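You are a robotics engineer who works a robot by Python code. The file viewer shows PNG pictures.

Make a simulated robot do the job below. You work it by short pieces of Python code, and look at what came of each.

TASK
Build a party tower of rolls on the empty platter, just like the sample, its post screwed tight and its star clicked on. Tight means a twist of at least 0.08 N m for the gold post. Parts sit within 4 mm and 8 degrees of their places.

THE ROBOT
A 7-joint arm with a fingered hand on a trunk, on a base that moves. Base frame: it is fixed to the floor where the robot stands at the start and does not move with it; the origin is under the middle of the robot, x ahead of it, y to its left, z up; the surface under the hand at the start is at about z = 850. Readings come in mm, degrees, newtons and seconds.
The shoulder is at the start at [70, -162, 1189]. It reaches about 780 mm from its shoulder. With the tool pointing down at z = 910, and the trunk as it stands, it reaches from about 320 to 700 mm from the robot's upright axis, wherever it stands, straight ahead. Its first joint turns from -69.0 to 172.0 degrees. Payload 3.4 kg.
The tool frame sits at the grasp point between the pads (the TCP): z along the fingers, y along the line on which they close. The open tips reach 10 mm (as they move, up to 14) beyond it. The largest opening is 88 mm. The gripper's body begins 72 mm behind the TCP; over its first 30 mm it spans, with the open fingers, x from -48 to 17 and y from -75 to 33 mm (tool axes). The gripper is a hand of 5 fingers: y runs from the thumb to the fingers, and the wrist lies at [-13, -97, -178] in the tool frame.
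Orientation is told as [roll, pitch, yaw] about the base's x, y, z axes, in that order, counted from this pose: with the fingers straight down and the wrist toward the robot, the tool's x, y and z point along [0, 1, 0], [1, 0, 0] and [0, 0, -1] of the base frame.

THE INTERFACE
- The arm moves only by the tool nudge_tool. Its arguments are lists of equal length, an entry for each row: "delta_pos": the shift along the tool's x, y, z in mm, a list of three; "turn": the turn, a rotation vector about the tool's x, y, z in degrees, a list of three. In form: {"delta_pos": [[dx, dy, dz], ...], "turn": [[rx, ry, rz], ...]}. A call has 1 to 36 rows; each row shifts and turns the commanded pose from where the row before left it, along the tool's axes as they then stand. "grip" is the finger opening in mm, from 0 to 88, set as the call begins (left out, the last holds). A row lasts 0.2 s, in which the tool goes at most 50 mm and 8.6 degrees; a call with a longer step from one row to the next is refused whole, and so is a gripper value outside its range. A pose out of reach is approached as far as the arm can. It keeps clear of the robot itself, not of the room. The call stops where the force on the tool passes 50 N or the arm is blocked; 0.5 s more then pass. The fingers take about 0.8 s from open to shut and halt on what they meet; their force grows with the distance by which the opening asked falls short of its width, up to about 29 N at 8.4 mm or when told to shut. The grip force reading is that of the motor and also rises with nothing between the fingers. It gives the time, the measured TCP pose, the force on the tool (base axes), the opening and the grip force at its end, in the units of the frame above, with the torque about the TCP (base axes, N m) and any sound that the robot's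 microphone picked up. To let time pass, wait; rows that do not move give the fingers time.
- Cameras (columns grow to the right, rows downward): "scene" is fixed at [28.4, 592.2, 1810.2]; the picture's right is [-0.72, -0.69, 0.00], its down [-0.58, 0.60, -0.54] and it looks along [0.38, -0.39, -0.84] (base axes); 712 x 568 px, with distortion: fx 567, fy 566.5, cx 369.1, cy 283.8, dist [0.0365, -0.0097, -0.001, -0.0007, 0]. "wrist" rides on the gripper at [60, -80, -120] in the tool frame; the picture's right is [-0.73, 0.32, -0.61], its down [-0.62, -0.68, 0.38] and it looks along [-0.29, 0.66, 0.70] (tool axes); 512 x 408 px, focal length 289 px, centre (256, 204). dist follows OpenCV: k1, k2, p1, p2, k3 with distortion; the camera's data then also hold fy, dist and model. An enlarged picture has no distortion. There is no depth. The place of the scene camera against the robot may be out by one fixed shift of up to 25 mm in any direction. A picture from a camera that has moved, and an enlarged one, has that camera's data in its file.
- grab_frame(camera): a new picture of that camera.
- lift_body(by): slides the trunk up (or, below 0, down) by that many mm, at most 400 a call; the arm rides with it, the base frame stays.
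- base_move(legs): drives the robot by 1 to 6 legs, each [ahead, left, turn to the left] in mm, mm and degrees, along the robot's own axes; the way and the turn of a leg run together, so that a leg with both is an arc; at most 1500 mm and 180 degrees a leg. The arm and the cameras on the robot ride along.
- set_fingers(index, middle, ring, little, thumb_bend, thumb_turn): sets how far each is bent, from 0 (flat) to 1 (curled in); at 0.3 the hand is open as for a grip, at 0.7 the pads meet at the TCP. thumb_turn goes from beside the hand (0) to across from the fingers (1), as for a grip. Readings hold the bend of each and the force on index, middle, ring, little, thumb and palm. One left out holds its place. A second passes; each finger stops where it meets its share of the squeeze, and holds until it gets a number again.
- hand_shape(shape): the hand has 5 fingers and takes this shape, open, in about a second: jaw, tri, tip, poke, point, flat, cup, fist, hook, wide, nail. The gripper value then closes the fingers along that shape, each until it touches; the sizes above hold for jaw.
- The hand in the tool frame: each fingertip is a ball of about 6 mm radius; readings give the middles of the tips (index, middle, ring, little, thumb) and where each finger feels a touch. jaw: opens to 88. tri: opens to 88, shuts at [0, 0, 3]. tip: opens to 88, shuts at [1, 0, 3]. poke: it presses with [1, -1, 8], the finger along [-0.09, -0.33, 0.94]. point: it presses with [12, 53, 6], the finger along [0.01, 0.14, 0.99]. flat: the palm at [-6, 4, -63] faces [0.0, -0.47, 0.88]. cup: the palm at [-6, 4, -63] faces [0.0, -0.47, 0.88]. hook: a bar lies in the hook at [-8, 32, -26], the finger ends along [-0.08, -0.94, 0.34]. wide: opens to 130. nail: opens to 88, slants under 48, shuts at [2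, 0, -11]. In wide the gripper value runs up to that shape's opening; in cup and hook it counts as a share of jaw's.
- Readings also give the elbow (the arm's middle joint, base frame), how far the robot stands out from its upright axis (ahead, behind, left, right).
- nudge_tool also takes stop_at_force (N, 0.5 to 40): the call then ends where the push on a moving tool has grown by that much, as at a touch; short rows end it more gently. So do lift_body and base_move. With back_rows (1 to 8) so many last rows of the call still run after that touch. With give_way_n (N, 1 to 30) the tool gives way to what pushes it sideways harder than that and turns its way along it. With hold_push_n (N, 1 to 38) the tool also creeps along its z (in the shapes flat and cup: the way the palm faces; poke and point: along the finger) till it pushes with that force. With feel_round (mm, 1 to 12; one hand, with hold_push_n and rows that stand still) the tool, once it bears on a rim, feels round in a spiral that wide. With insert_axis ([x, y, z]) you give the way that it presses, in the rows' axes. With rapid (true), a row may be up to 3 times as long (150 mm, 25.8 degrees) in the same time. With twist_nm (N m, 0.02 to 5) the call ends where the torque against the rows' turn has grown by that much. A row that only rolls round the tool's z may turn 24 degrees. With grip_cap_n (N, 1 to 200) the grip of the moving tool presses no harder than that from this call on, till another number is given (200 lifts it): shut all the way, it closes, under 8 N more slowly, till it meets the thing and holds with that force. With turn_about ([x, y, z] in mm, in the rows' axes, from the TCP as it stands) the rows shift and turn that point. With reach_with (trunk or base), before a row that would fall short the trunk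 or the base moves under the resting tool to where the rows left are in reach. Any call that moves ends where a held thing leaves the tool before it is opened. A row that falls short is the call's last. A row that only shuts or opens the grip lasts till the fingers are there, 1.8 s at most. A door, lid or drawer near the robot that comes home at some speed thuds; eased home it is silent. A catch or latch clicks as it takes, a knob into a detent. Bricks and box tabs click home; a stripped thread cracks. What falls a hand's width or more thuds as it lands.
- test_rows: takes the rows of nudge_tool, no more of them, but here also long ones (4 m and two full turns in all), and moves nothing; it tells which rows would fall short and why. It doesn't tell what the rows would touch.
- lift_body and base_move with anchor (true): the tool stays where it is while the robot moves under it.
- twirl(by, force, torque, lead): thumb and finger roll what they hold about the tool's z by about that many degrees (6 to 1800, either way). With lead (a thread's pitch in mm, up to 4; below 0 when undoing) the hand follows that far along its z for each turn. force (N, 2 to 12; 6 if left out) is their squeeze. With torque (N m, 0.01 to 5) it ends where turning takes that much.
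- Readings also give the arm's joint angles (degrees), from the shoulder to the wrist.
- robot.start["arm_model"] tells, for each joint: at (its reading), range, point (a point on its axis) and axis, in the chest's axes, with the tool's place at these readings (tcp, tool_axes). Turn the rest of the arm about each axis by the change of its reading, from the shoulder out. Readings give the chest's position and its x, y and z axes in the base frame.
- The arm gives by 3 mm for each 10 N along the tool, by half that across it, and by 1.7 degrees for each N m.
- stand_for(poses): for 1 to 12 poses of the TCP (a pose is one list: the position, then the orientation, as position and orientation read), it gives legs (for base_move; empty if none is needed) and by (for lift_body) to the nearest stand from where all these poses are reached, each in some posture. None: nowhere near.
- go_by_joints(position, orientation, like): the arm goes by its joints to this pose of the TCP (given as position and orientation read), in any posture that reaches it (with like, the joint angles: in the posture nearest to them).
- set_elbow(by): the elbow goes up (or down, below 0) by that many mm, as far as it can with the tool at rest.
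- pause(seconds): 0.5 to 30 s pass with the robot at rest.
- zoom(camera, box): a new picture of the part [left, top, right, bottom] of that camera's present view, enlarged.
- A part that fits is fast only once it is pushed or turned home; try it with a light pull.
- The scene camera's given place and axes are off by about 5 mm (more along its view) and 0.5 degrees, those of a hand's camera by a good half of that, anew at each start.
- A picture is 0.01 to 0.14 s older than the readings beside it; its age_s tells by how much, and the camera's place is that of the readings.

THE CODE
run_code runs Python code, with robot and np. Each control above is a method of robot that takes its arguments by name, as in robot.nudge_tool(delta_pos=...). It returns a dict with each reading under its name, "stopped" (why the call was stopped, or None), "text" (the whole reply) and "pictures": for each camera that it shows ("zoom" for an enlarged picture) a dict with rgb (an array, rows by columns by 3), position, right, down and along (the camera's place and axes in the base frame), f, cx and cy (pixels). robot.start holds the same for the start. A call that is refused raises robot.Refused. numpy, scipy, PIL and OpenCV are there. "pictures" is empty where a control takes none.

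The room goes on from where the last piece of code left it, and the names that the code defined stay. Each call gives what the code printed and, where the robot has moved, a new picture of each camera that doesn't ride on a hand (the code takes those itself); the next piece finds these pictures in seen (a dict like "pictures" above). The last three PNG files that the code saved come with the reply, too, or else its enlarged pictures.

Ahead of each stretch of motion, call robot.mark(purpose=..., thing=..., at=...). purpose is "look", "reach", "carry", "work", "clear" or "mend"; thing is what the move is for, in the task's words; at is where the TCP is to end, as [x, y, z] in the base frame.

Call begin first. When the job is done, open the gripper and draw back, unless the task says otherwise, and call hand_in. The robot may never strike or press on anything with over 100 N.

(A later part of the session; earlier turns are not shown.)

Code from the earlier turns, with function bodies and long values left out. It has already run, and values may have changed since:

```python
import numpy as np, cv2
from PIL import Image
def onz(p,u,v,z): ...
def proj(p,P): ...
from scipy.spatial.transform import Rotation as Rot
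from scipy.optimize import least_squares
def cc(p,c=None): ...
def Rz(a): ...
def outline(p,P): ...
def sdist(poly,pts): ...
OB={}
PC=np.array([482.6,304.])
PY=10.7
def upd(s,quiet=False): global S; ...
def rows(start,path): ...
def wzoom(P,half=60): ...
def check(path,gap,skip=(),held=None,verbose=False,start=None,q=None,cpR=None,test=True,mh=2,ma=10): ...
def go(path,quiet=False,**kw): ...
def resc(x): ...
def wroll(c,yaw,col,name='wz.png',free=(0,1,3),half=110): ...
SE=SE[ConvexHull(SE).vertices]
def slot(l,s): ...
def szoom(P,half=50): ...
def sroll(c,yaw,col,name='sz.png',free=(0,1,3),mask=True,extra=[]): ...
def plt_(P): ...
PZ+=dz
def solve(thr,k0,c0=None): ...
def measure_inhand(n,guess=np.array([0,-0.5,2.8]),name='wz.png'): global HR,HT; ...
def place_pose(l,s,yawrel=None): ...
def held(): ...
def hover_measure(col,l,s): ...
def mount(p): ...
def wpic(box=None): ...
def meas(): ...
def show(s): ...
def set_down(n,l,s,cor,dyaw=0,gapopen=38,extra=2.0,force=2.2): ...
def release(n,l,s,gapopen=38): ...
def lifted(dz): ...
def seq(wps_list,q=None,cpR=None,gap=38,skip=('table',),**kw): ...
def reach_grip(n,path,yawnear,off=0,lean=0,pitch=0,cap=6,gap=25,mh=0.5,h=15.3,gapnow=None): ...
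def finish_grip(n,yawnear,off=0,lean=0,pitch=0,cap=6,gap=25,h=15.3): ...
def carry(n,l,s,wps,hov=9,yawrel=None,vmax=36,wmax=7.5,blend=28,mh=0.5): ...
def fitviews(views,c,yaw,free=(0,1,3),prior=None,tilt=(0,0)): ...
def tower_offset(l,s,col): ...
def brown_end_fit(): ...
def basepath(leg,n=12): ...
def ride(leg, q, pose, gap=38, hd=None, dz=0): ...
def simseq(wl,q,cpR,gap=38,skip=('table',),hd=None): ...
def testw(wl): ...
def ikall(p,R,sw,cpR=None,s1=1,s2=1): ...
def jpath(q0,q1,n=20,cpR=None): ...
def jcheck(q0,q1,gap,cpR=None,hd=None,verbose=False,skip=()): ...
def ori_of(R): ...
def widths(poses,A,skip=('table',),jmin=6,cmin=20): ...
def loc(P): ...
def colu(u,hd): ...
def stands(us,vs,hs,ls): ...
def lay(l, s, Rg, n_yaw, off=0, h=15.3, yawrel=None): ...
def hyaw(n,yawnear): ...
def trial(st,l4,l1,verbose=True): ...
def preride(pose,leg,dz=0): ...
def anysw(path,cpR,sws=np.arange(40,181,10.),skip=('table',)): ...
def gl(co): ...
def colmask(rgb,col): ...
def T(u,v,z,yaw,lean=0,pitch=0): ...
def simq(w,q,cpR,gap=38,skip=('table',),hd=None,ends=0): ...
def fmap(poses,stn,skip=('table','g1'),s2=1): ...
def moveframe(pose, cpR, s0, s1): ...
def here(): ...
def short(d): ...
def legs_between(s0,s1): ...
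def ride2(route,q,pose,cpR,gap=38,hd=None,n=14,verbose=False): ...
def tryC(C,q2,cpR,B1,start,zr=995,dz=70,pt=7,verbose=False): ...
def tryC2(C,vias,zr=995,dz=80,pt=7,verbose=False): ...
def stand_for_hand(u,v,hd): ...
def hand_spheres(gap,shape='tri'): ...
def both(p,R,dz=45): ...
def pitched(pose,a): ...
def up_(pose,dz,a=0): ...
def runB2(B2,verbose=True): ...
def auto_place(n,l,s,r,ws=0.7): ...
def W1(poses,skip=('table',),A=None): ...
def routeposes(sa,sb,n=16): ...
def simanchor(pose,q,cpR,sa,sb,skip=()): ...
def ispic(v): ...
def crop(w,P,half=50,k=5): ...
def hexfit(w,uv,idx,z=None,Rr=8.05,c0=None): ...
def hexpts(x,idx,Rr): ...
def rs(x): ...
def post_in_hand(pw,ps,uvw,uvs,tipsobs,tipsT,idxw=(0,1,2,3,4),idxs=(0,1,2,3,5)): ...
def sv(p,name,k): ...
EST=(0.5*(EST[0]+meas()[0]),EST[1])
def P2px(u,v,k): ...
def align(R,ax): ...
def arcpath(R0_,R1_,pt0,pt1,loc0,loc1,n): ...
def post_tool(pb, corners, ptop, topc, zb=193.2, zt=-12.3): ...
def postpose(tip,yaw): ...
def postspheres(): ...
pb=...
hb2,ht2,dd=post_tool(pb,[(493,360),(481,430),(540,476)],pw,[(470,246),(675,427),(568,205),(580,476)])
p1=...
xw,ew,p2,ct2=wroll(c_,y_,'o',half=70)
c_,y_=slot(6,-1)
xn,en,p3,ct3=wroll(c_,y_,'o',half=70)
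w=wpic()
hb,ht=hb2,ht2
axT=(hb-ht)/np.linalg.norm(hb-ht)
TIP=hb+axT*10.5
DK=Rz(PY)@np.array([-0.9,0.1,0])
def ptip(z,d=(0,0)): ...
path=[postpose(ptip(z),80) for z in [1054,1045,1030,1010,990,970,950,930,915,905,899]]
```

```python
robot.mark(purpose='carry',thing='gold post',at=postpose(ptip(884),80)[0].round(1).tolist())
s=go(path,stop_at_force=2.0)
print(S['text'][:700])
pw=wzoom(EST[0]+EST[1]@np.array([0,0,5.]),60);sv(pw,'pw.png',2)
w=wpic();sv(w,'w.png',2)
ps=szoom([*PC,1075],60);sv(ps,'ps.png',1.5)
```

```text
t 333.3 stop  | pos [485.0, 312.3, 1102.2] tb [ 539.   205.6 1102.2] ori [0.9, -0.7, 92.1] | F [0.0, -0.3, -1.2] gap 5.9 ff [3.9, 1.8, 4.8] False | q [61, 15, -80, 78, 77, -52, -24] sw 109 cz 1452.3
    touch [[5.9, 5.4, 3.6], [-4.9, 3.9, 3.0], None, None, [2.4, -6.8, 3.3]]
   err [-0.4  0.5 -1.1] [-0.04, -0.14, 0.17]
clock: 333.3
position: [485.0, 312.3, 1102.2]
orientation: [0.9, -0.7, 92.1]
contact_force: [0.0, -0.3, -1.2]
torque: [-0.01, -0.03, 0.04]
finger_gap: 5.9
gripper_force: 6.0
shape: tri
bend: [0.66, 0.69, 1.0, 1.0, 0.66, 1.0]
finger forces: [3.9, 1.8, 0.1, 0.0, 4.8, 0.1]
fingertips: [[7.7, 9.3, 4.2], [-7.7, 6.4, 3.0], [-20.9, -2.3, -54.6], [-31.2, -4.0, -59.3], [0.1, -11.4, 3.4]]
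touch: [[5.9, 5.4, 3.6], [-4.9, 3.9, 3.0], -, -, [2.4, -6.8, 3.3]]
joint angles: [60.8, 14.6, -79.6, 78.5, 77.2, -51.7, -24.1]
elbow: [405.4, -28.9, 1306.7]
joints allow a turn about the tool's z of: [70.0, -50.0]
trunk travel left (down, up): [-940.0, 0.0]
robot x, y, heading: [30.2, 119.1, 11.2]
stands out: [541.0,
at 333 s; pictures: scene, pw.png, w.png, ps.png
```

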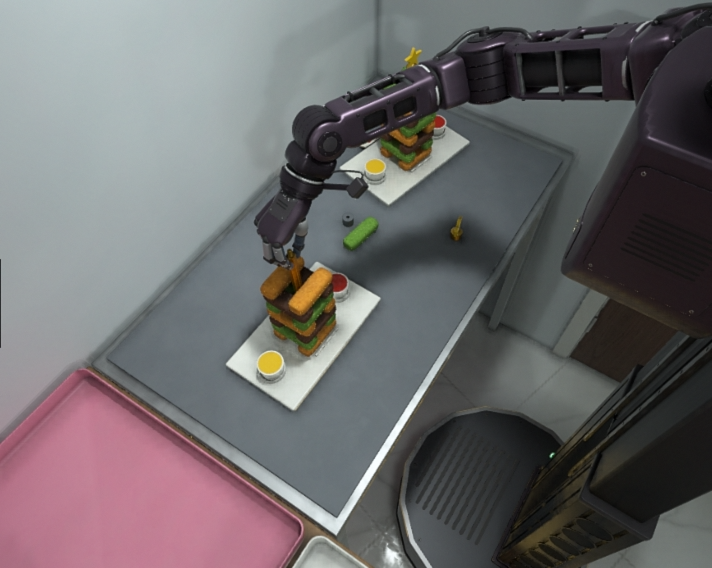

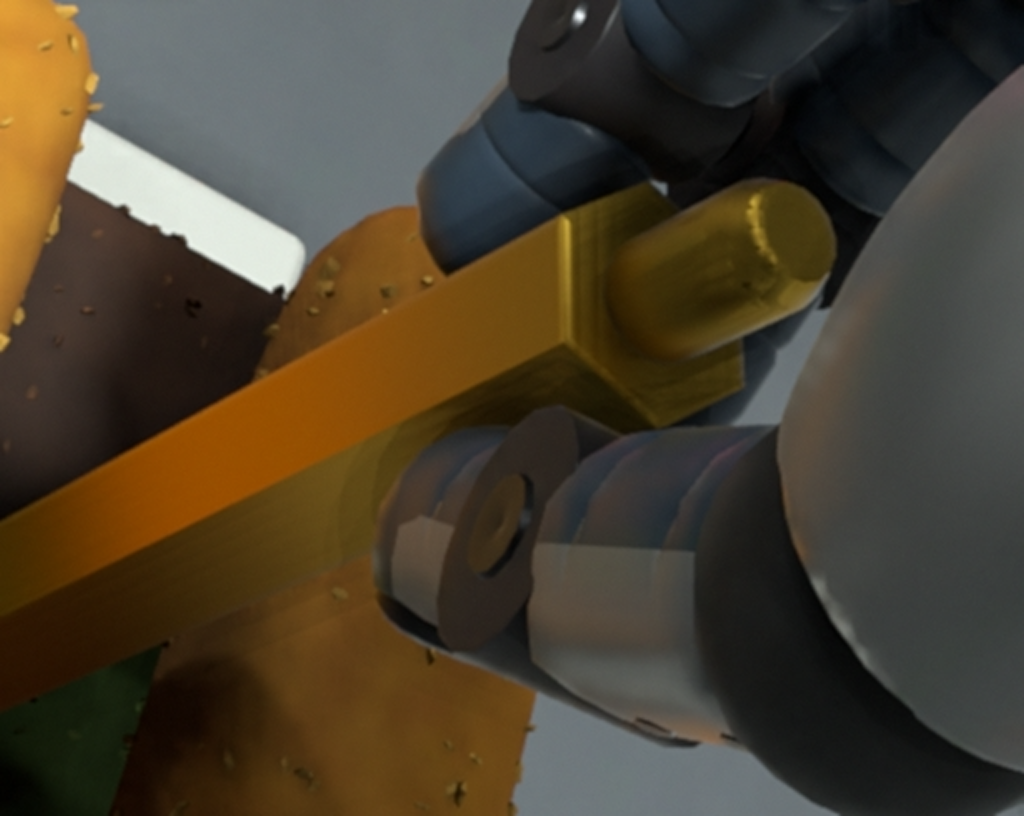

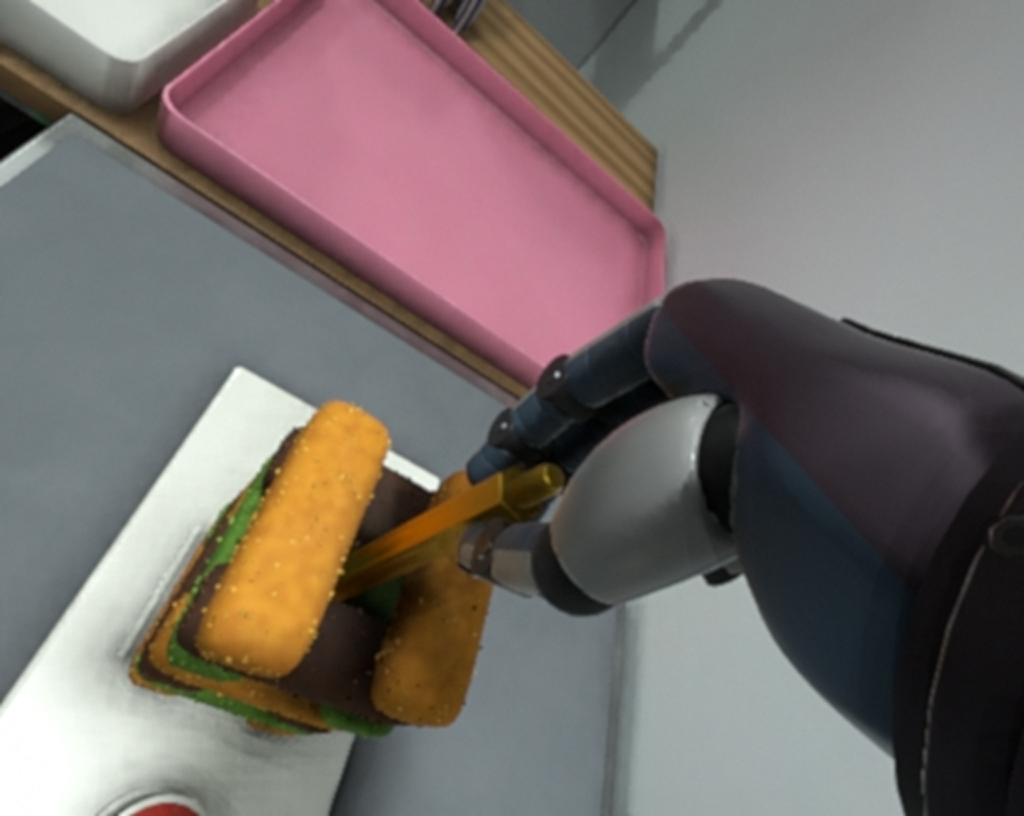

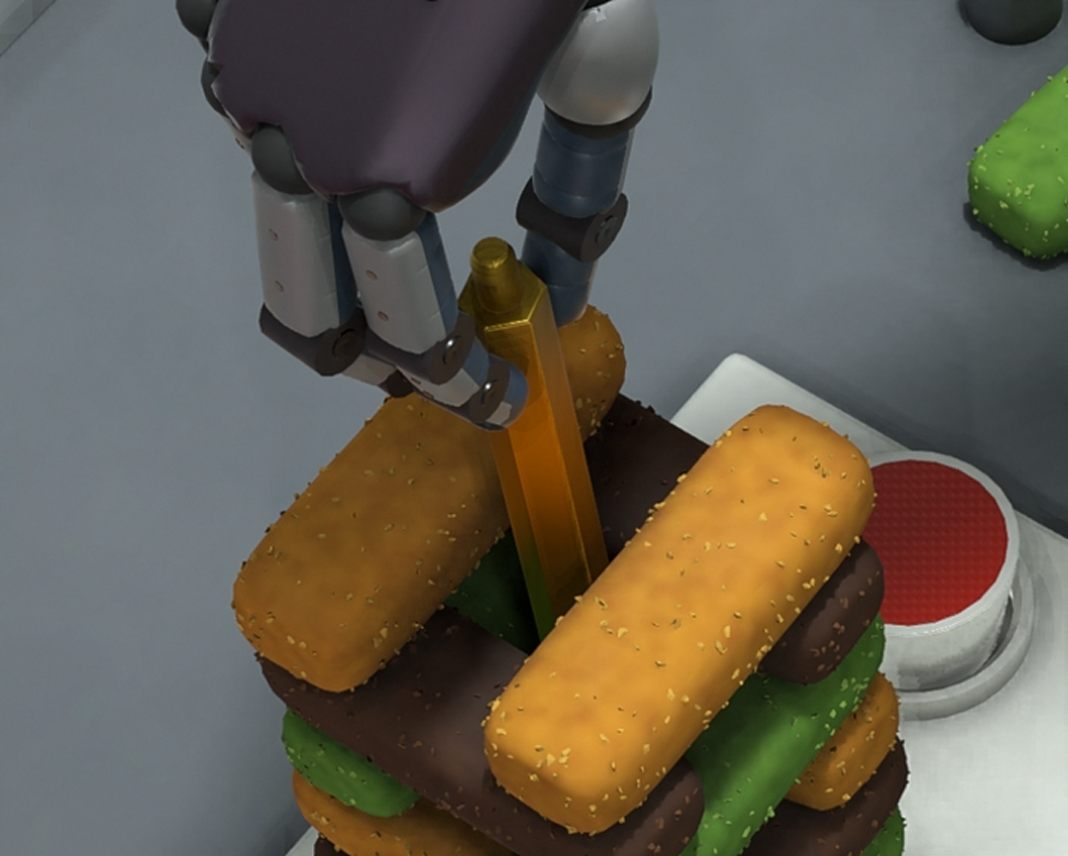

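```python
from scipy.ndimage import map_coordinates,gaussian_filter
def postedge(x,k,ts):
    # x: top centre xyz, slope dx, dy per 205.5 down, spin
    a=np.array([x[3],x[4],-205.5]);a/=np.linalg.norm(a);e1=np.array([1,0,0.])-a*a[0];e1/=np.linalg.norm(e1);e2=np.cross(-a,e1)
    an=np.radians(x[5]+60*k);return x[:3]+np.outer(ts,a)+8.05*(np.cos(an)*e1+np.sin(an)*e2)
def drawpost(p,x,name,k=2,q=None,L=150):
    q=cc(p) if q is None else q
    im=cv2.resize(p['rgb'],None,fx=k,fy=k,interpolation=cv2.INTER_CUBIC).copy()
    for j in range(6):
        ts=np.arange(0,L,10.);uv=proj(q,postedge(x,j,ts))*k+(k-1)/2
        for t,(u,v) in zip(ts,uv): cv2.circle(im,(int(round(u)),int(round(v))),2,[(255,0,0),(0,255,0),(0,0,255),(255,255,0),(255,0,255),(0,255,255)][j],-1)
        cv2.putText(im,str(j),tuple(int(a) for a in uv[0]),0,0.6,(255,255,255),1)
    Image.fromarray(im).save(name)
top=EST[0]+EST[1]@ht;bot=EST[0]+EST[1]@hb
x0=np.array([*top,*(bot-top)[:2],56.1]);print(x0)
ps=szoom([*PC,1078],50);drawpost(ps,x0,'ps.png',1.5,L=100)
pw=wzoom([*PC,1062],75);drawpost(pw,x0,'pw.png',2)
```

```text
[ 481.9  312.3 1114.4    0.3   -0.1   56.1]
at 333 s; pictures: ps.png, pw.png
```

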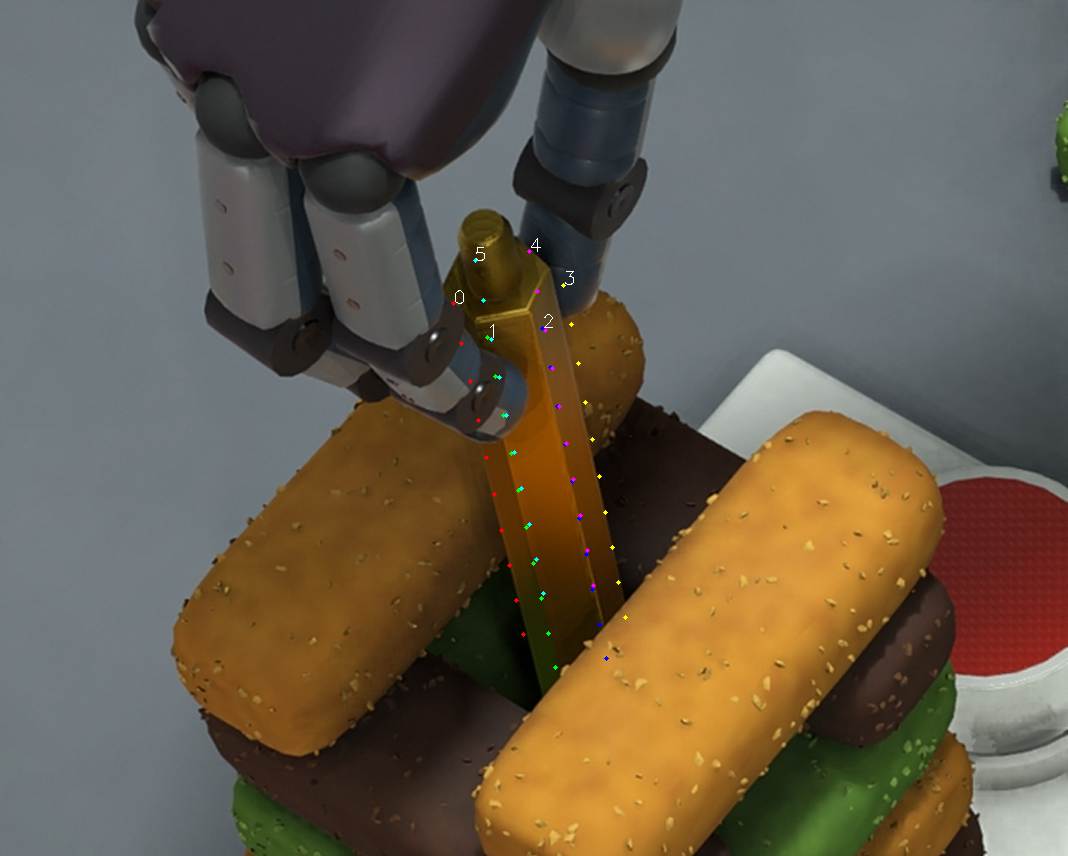

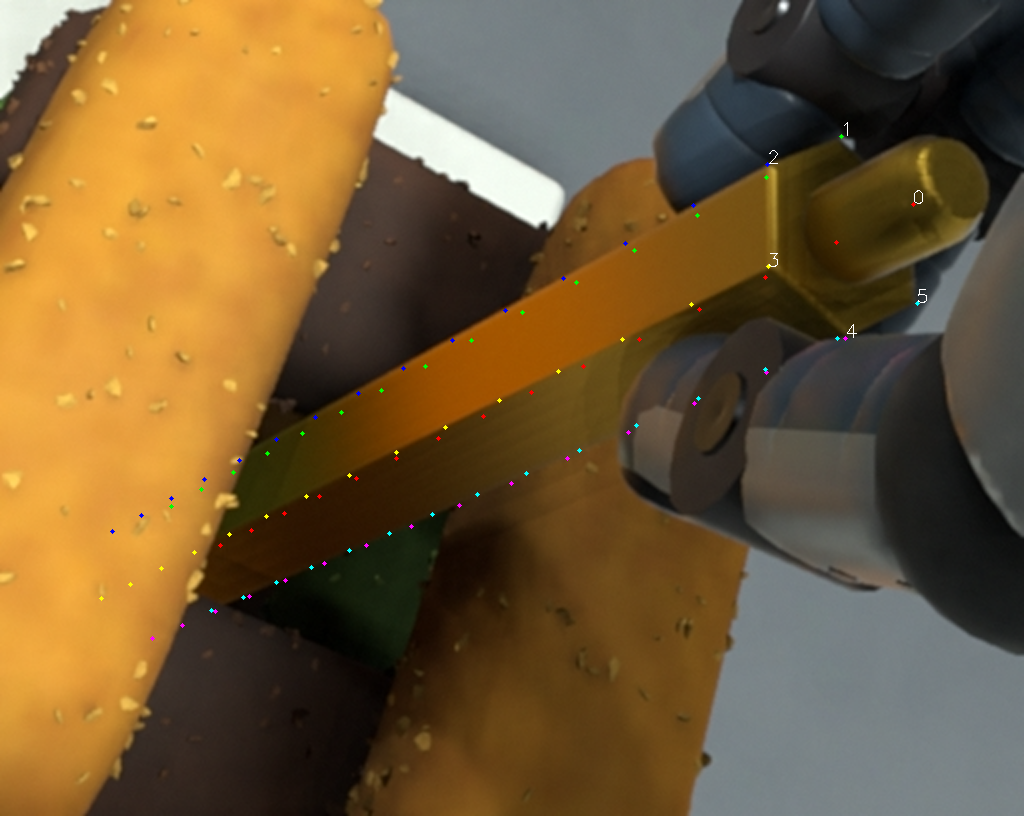

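```python
def edgepts(p,x,k,ts,rng=6,q=None,sig=1.0,step=0.25):
    q=cc(p) if q is None else q
    f=np.stack([gaussian_filter(np.log(p['rgb'][...,c].astype(float)+12),sig) for c in range(3)],-1)
    uv=proj(q,postedge(x,k,ts));d=uv[-1]-uv[0];d/=np.linalg.norm(d);n=np.array([-d[1],d[0]]);out=[]
    ss=np.arange(-rng,rng+.01,step)
    for c in uv:
        pr=0
        for a in (-3,-1.5,0,1.5,3):
            pts=c+a*d+np.outer(ss,n);pr=pr+np.stack([map_coordinates(f[...,ch],[pts[:,1],pts[:,0]],order=3) for ch in range(3)],1)
        g=np.linalg.norm(np.gradient(pr,axis=0),axis=1);i=int(np.argmax(g[1:-1]))+1
        den=g[i-1]-2*g[i]+g[i+1];o=0 if den>=0 else 0.5*(g[i-1]-g[i+1])/den
        out.append(c+n*(ss[i]+np.clip(o,-1,1)*step))
    return np.array(out)
def linedist(q,x,k,pts):
    uv=proj(q,postedge(x,k,np.array([0,100.])));d=uv[1]-uv[0];d/=np.linalg.norm(d);return (pts-uv[0])@np.array([-d[1],d[0]])
E={}
for k,ts in {0:np.arange(42,100,3.),1:np.arange(33,92,3.),2:np.arange(3,76,3.),3:np.arange(0,82,3.)}.items():
    E['s',k]=edgepts(ps,x0,k,ts,rng=9)
for k,ts in {2:np.arange(14,100,4.),3:np.arange(3,112,4.),4:np.arange(34,110,4.)}.items():
    E['w',k]=edgepts(pw,x0,k,ts,rng=5)
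for c,p,kk in (('s',ps,1.5),('w',pw,2)):
    im=cv2.resize(p['rgb'],None,fx=kk,fy=kk,interpolation=cv2.INTER_CUBIC).copy()
    for (c2,k),pts in E.items():
        if c2==c:
            print(c,k,linedist(cc(p),x0,k,pts).round(1).tolist())
            for u,v in pts*kk+(kk-1)/2: cv2.circle(im,(int(round(u)),int(round(v))),1,(0,255,255),-1)
    Image.fromarray(im).save(f'e{c}.png')
print(ps['f'],np.linalg.norm(ps['position']-top))
```

```text
s 0 [0.3, -0.1, -0.6, -0.8, 1.2, 0.8, 0.7, 0.3, -0.0, -0.0, -0.4, -0.6, -0.9, -1.2, -1.4, -1.7, -2.0, -2.1, -2.4, -2.6]
s 1 [2.7, 2.4, 2.2, 1.9, 1.6, 1.3, 1.0, 0.7, 0.4, 0.2, -0.1, -0.3, -0.4, -0.7, -1.1, -1.4, -1.6, -2.0, -2.3, -4.1]
s 2 [6.7, 6.4, 5.9, 5.2, 5.0, 4.6, 4.2, 4.5, 3.9, 3.8, 3.4, 1.8, 0.8, 0.4, 0.1, -0.2, -0.5, -0.9, -1.1, -1.5, -1.7, -2.1, -2.2, -2.5, -2.9]
s 3 [6.1, 5.9, 5.5, 5.1, 4.7, 4.4, 4.0, 3.8, 3.6, 3.3, 3.0, 3.1, 2.6, 2.0, 2.0, 1.5, 1.4, 1.1, 0.8, 0.5, 0.3, 0.0, -0.2, -0.5, -0.8, -1.0, -1.2, -1.6]
w 2 [2.1, -2.8, -2.7, -2.3, 0.8, -2.0, 1.5, 1.6, 1.7, 1.8, 2.0, 2.0, 2.0, 2.1, 2.2, 2.3, 2.4, 2.4, 2.3, 2.3, 5.0, -0.7]
w 3 [-0.8, -0.7, -0.6, -0.2, -0.2, 1.0, 1.2, 1.6, 2.0, 2.3, 0.4, 0.4, 0.4, 0.5, 0.6, 0.7, 0.8, 0.8, 0.9, 1.0, 0.9, 1.1, 0.9, 0.9, 0.9, 4.4, -3.2, -3.8]
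w 4 [4.1, 3.9, 3.5, 3.7, 0.8, 0.6, 3.7, 1.0, 0.6, 1.0, 1.2, 1.3, 1.0, 1.0, 0.9, 1.0, 0.9, 1.0, 1.0]
4044.5 876.4514205141829
at 333 s; pictures: es.png, ew.png
```

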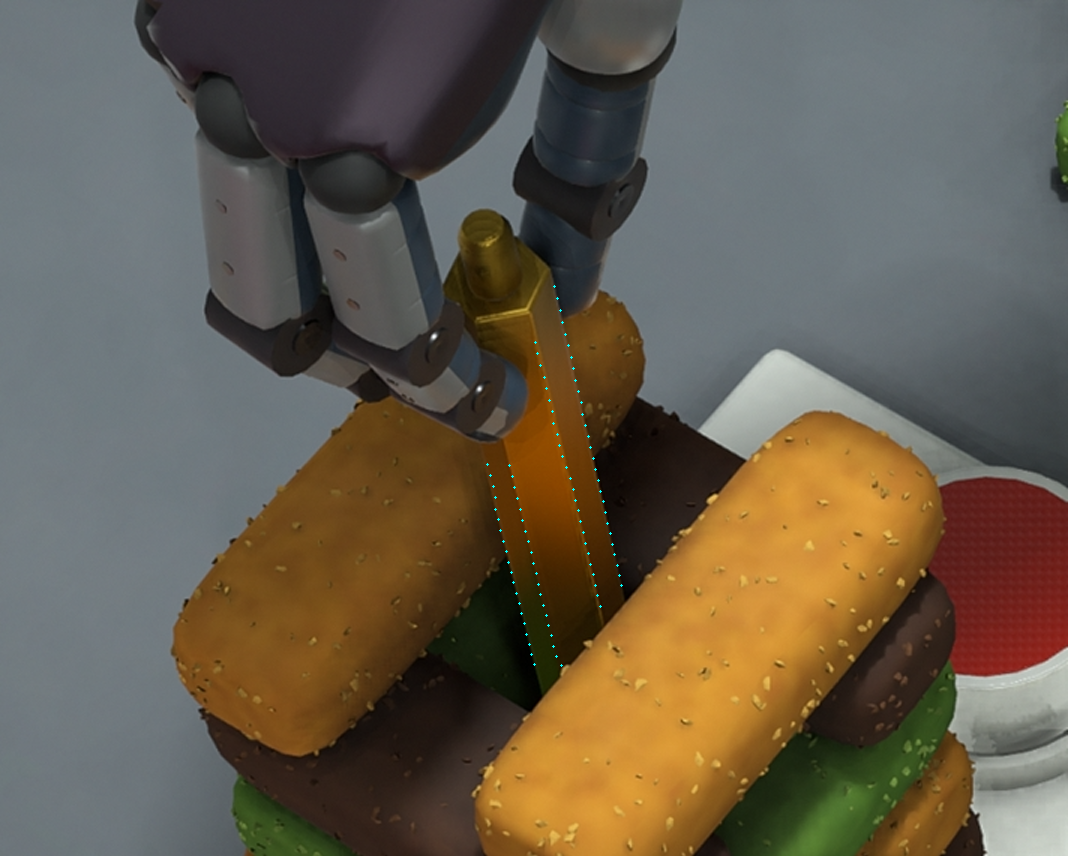

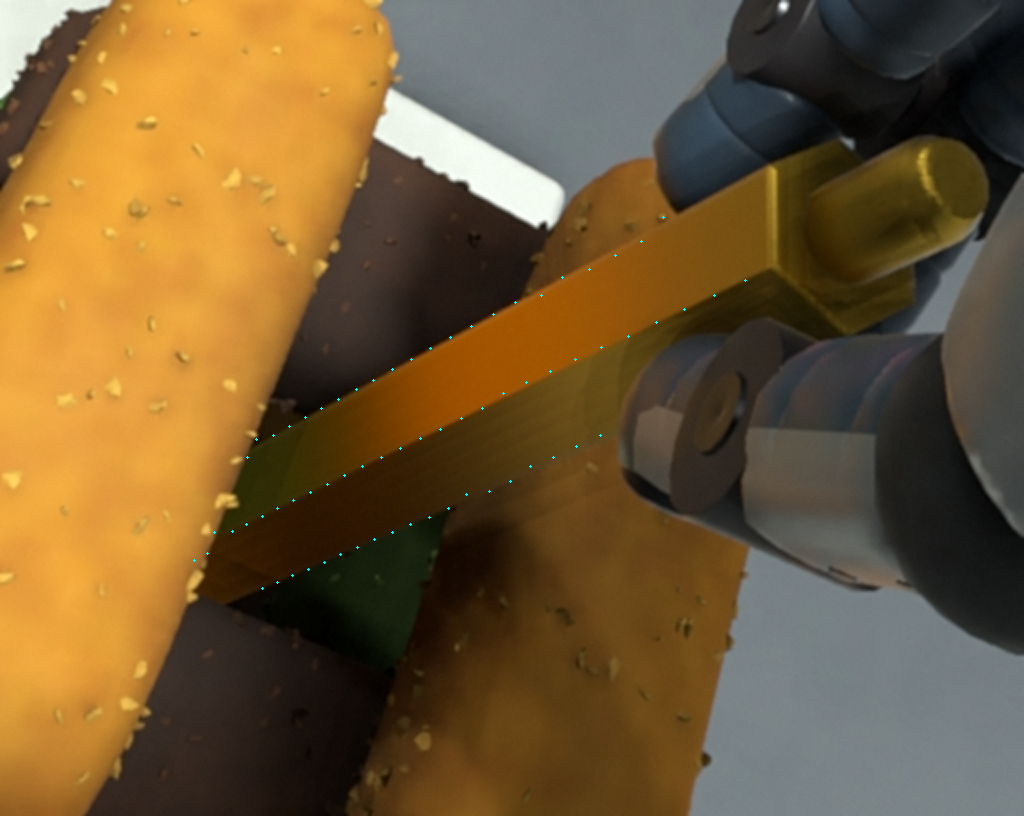

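```python
Rh,Ph=pb['toolR'],pb['toolP'];t1=Ph+Rh@ht;b1=Ph+Rh@hb;x1=np.array([*t1,*(b1-t1)[:2],56.1])
for k in (0,1,2,3):
    ts=np.arange(112,200,4.);pts=edgepts(p1,x1,k,ts,rng=10);print(k,linedist(cc(p1),x1,k,pts).round(1).tolist())
def fitpost(E,qs,x0,extra=None):
    def rs(x):
        r=[]
        for (c,k),pts in E.items():
            q=qs[c];uv=postedge(x,k,np.array([50.]))[0];dep=(uv-q['position'])@q['along']
            r.append(linedist(q,np.r_[x[:2],x0[2],x[3:]],k,pts)*dep/q['f'])
        return np.r_[np.concatenate(r),(x[2]-x0[2])]
    s=least_squares(rs,x0,loss='cauchy',f_scale=0.1);return s.x,np.median(np.abs(s.fun))
xf,e=fitpost(E,{'s':cc(ps),'w':cc(pw)},x0);print(xf,e)
tipf=xf[:3]+np.array([xf[3],xf[4],-205.5])*216/205.5;print('top',plt_(xf),'tip',plt_(tipf),tipf)
print('in tool: top',(xf[:3]-EST[0])@EST[1],'tip',(tipf-EST[0])@EST[1])
print(pw['position'],cc(pw)['position'])
```

```text
0 [-9.7, -9.7, -9.7, -9.7, -9.7, -9.7, -9.7, -9.7, -9.7, -9.7, -0.7, -0.8, -0.8, -0.8, 0.2, 0.1, 0.1, 0.2, 0.2, -1.9, -1.5, -1.2]
1 [-9.7, -9.7, -9.7, -9.8, -9.7, -9.8, -9.8, 7.9, 0.8, 0.6, 0.6, 0.8, 1.0, 0.9, 1.1, 1.1, -1.0, -1.2, -1.2, -1.3, -1.2, 8.3]
2 [-9.7, -9.7, -9.7, -9.7, -9.7, -9.8, -9.7, -9.7, -1.6, -1.6, -0.1, -0.3, -0.3, -0.3, -0.6, -0.2, -0.4, -0.7, 0.1, -0.5, -2.1, -1.9]
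3 [-9.7, -9.7, -9.7, -9.7, -9.7, -9.7, -9.7, -9.7, -9.7, -9.7, -9.7, -6.1, -4.0, -0.9, -1.0, -1.2, -1.2, 0.4, 0.7, -1.8, 0.8, -7.3]
[ 482.5  313.4 1114.4   -2.4   -3.4   56.8] 0.05279025725178233
top [-0.3  1.5] tip [-3.4 -1.5] [480.  309.9 898.4]
in tool: top [  1.9   1.8 -12.3] tip [  1.   -4.1 203.7]
[ 430.9  228.7 1222.4] [ 428.6  226.3 1224.4]
at 333 s; pictures: none, as the robot has not moved
```

```python
print(OB['plat'],OB['socket'])
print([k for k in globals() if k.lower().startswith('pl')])
wa=wpic([0,170,240,362]);sv(wa,'wa.png',2)
sa=szoom([*PC,PZ],90);sv(sa,'sa.png',1.5)
c_,y_=slot(6,1)
xw,ew,p2,ct2=wroll(c_,y_,'o',half=100);print('wrist',xw,ew,plt_(xw)-plt_(c_))
```

```text
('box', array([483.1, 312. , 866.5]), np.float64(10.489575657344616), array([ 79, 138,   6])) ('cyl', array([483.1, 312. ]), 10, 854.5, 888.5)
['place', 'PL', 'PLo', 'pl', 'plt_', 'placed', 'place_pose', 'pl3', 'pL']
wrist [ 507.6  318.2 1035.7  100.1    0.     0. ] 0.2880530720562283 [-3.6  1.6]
at 333 s; pictures: wa.png, sa.png, wz.png
```

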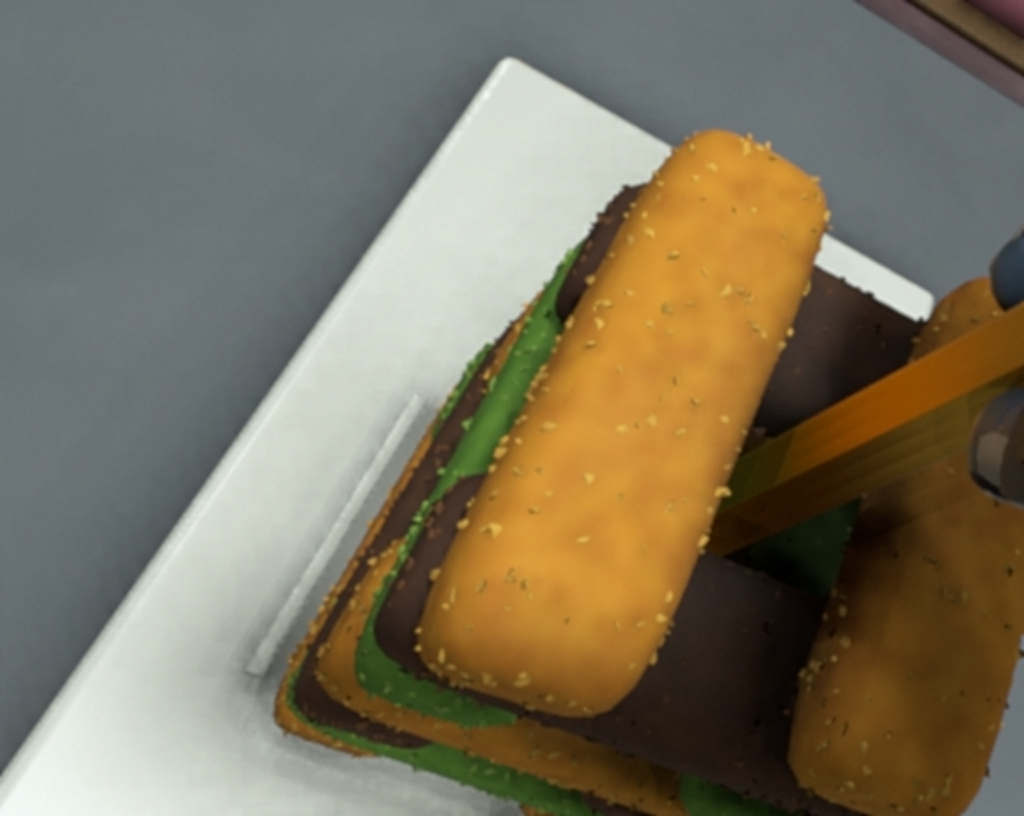

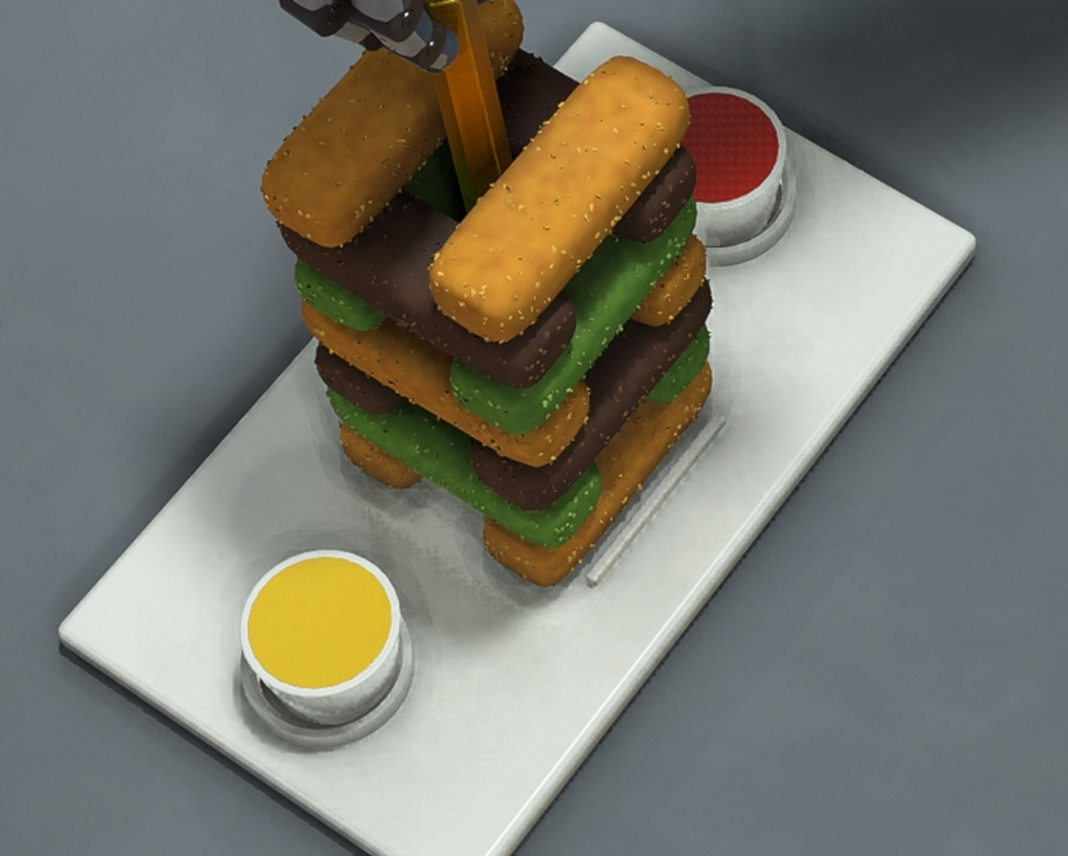

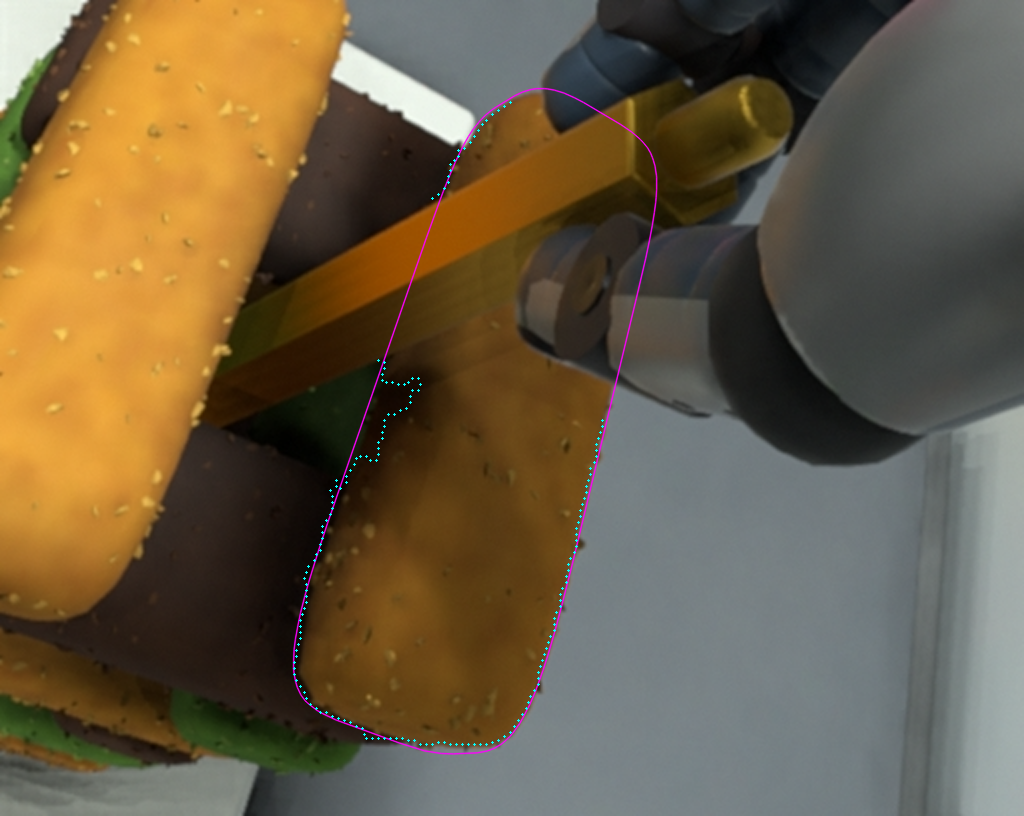

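```python
def pp(u,v,z): return np.array([*PC,z])+Rz(PY)@np.array([u,v,0])
for nm,p,k,pts in (('w',wa,2,[(418,398),(254,670),(507,57),(935,300)]),('s',sa,1.5,[(592,582),(723,420),(58,632),(977,243),(597,21)])):
    for u,v in pts:
        print(nm,(u,v),[plt_(onz(cc(p),*P2px(u,v,k),z)).round(1) for z in (PZ-1.5,PZ+3)])
def linefit(p,A,B,rng=8,n=14,q=None):
    q=cc(p) if q is None else q
    f=gaussian_filter(p['rgb'].astype(float).mean(2),1.0);uv=proj(q,np.linspace(A,B,n));d=uv[-1]-uv[0];d/=np.linalg.norm(d);nn=np.array([-d[1],d[0]]);ss=np.arange(-rng,rng+.01,.2);out=[]
    for c in uv:
        pr=sum(map_coordinates(f,[(c+a*d+np.outer(ss,nn))[:,1],(c+a*d+np.outer(ss,nn))[:,0]],order=3) for a in (-2,0,2));g=np.abs(np.gradient(pr));out.append(c+nn*ss[np.argmax(g)])
    return np.array(out)
sb=szoom([*PC,PZ-20],115)
LE={}
for nm,p,A,B in [('w near',wa,pp(-77,120,PZ-2),pp(-77,-50,PZ-2)),('w left',wa,pp(-68,136,PZ-1),pp(-35,136,PZ-1)),('w left2',wa,pp(40,136,PZ-1),pp(68,136,PZ-1)),
                 ('s far',sb,pp(77,125,PZ-1),pp(77,20,PZ-1)),('s right',sb,pp(-68,-136,PZ-1),pp(-10,-136,PZ-1)),('s near',sb,pp(-77,125,PZ-8),pp(-77,-125,PZ-8)),('s left',sb,pp(-68,136,PZ-8),pp(68,136,PZ-8))]:
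    pts=linefit(p,A,B);LE[nm]=pts;X=np.array([plt_(onz(cc(p),u,v,A[2])) for u,v in pts]);print(nm,X[::3].round(1).tolist())
```

```text
w (418, 398) [array([-51.7,  36.5]), array([-51.9,  35.1])]
w (254, 670) [array([-51.5, -32.6]), array([-51.7, -33.1])]
w (507, 57) [array([-80.5, 138.9]), array([-80.4, 136.2])]
w (935, 300) [array([ 77.5, 138. ]), array([ 75.6, 135.3])]
s (592, 582) [array([-48.3,  33.2]), array([-49.9,  34.7])]
s (723, 420) [array([-48.9, -36.4]), array([-50.5, -34.5])]
s (58, 632) [array([ 79.1, 139.4]), array([ 76.9, 140.4])]
s (977, 243) [array([ -80.3, -137.8]), array([ -81.8, -135.5])]
s (597, 21) [array([  78.9, -139.6]), array([  76.7, -137.3])]
w near [[-81.3, 120.5], [-81.0, 81.4], [-80.8, 42.2], [-80.5, 3.1], [-79.5, -36.3]]
w left [[-68.2, 139.5], [-60.5, 139.5], [-52.9, 139.6], [-45.2, 139.5], [-37.6, 139.5]]
w left2 [[40.4, 139.3], [46.9, 139.3], [53.4, 139.3], [59.9, 139.2], [66.4, 139.4]]
s far [[80.2, 124.6], [80.2, 100.4], [80.2, 76.1], [80.3, 51.8], [80.3, 27.6]]
s right [[-67.5, -139.7], [-54.1, -139.8], [-40.7, -139.8], [-27.2, -139.9], [-13.8, -139.9]]
s near [[-79.4, 125.2], [-79.3, 67.5], [-79.5, 9.9], [-78.2, -47.9], [-77.9, -105.6]]
s left [[-68.2, 139.0], [-36.9, 139.0], [-5.5, 139.0], [25.8, 139.0], [57.2, 138.8]]
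at 333 s; pictures: 843_zoom.png
```

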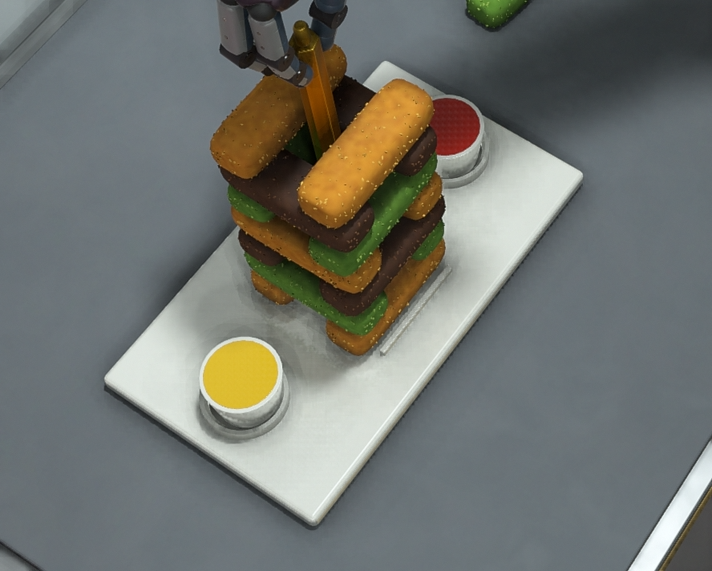

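```python
def wcal(pics_edges,x0=None):
    # wrist camera shift+turn from platter edges/rail/rolls
    pass
def shifted(p,d,r=(0,0,0)):
    q=cc(p);q['position']=q['position']+d;Rr=Rot.from_rotvec(np.radians(r)).as_matrix()
    for k in ('right','down','along'): q[k]=Rr@np.array(q[k])
    return q
cR7=np.array([510.9,318.8,1035.7]);P7=(SE@Rz(100.7).T)+cR7
def rs(x):
    q=shifted(wa,x[:3],x[3:6]);r=[]
    r+=[plt_(onz(q,u,v,PZ-2))[0]+79.9 for u,v in LE['w near'][:11:2]]
    r+=[plt_(onz(q,u,v,PZ-1))[1]-140.1 for u,v in np.vstack([LE['w left'][::5],LE['w left2'][::5]])]
    for (u,v),t in (((418,398),(-50.0,34.7)),((254,670),(-50.0,-34.5))): r+=list(plt_(onz(q,*P2px(u,v,2),PZ+3))-t)
    r+=list(plt_(onz(q,*P2px(935,300,2),PZ-1.5))-[79.1,139.2])
    q2=shifted(p2,x[:3],x[3:6]);d=sdist(outline(q2,P7),ct2)*205/q2['f']+0.2;r+=list(np.clip(d,-1,1)*0.3)
    return np.r_[r,x[3:6]*1.5]
s_=least_squares(rs,[1.5,-1,3.3,0,0,0],loss='soft_l1',f_scale=0.3);WC=s_.x;print(WC.round(2),np.median(np.abs(s_.fun)))
x0b=x0.copy();x0b[2]+=WC[2]
xf,e=fitpost(E,{'s':cc(ps),'w':shifted(pw,WC[:3],WC[3:])},x0b);print(xf,e)
tipf=xf[:3]+np.array([xf[3],xf[4],-205.5])*216/205.5;print('top',plt_(xf),'tip',plt_(tipf),tipf)
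drawpost(ps,xf,'ps.png',1.5,L=100);drawpost(pw,xf,'pw.png',2,q=shifted(pw,WC[:3],WC[3:]))
```

```text
[ 3.1 -0.3  3.5 -0.1  0.2  0.2] 0.1127462976053379
[ 484.4  312.3 1117.8   -2.6   -3.    56.8] 0.06809025784254255
top [1.4 0.1] tip [-1.9 -2.6] [481.6 309.1 901.8]
at 333 s; pictures: ps.png, pw.png
```

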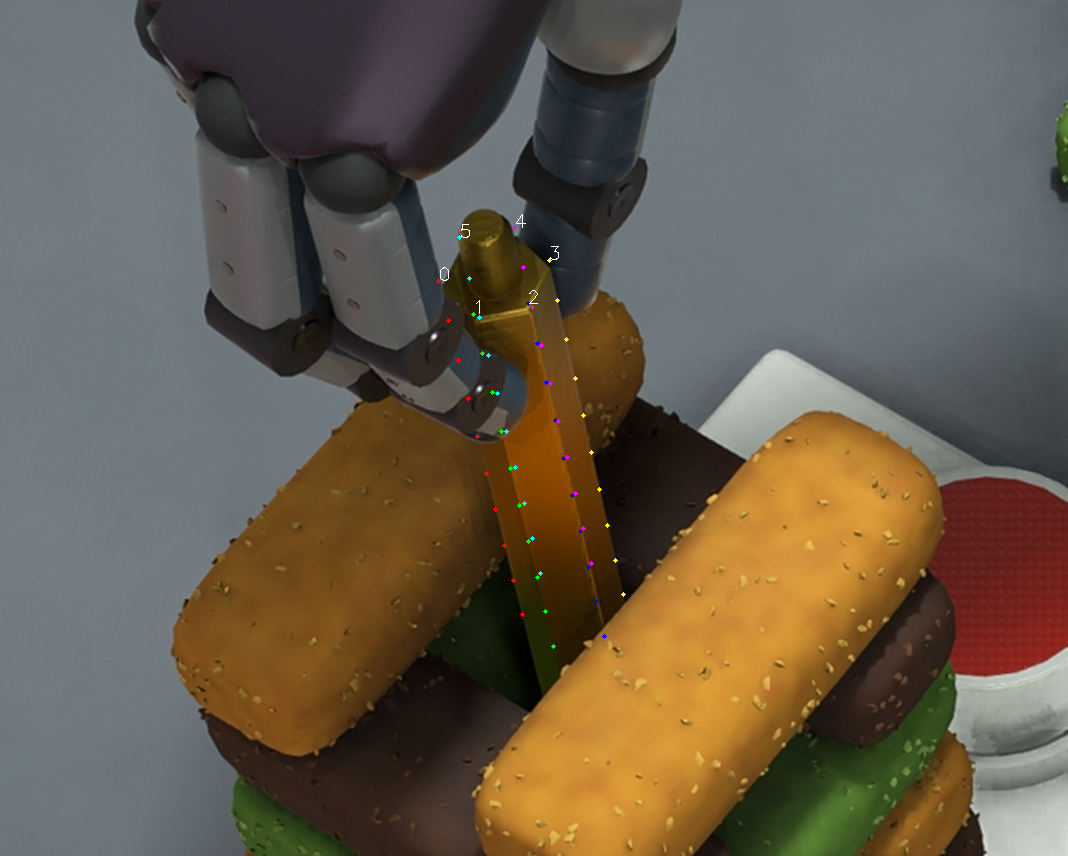

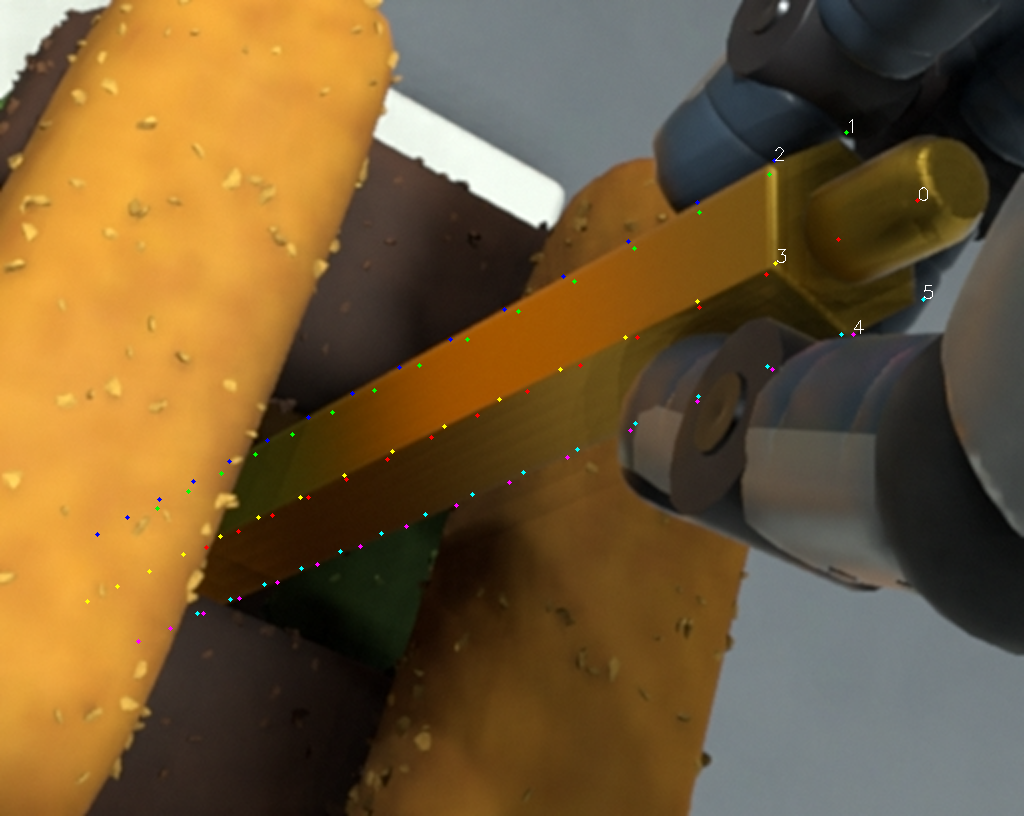

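```python
def post_now(xg,wc=None,name=True,tmax=None,verbose=True):
    global ps,pw
    wc=WC if wc is None else wc
    ps=szoom([*PC,xg[2]-38],50);pw=wzoom([*PC,xg[2]-52],75);qs={'s':cc(ps),'w':shifted(pw,wc[:3],wc[3:])};x=xg.copy();dz=1117-xg[2]
    for it,rg in enumerate((8,3)):
        E={}
        for k,ts in {0:np.arange(54,97-dz,3.),1:np.arange(36,90-dz,3.),2:np.arange(6,72-dz,3.),3:np.arange(3,80-dz,3.)}.items(): E['s',k]=edgepts(ps,x,k,ts,rng=rg)
        for k,ts in {2:np.arange(38,96-dz,4.),3:np.arange(42,104-dz,4.),4:np.arange(58,108-dz,4.)}.items(): E['w',k]=edgepts(pw,x,k,ts,rng=rg*.6,q=qs['w'])
        x,e=fitpost(E,qs,x)
    tip=x[:3]+np.array([x[3],x[4],-205.5])*216/205.5
    if verbose: print('fit',x,round(e,3),'top',plt_(x),'tip',plt_(tip),round(tip[2],1))
    if name: drawpost(ps,x,'ps.png',1.5,L=90);drawpost(pw,x,'pw.png',2,q=qs['w'],L=120)
    return x,tip
d=Rz(PY)@np.array([1.9,2.6,0]);p0,R0_=EST
path=[(p0+d*0.5+[0,0,-2],R0_),(p0+d+[0,0,-4.5],R0_),(p0+d+[0,0,-7],R0_)]
s=go(path,stop_at_force=2.0)
xg=xf.copy();xg[:3]+=EST[0]-p0
xf2,tip2=post_now(xg)
```

```text
t 334.3 stop  | pos [486.5, 315.3, 1094.7] tb [ 541.1  208.2 1094.7] ori [0.9, -0.7, 92.1] | F [0.4, 0.6, -0.6] gap 5.9 ff [4.0, 1.8, 4.6] False | q [60, 14, -80, 76, 77, -51, -25] sw 109 cz 1452.3
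    touch [[5.8, 6.3, 3.9], [-4.6, 3.9, 3.3], None, None, [2.2, -7.2, 3.6]]
   err [ 0.5  0.1 -0.1] [-0.04, -0.05, 0.1]
fit [ 485.8  315.4 1110.8   -0.5   -0.9   56.9] 0.081 top [3.3 2.8] tip [2.6 1.9] 894.8
at 334 s; pictures: scene, ps.png, pw.png
```

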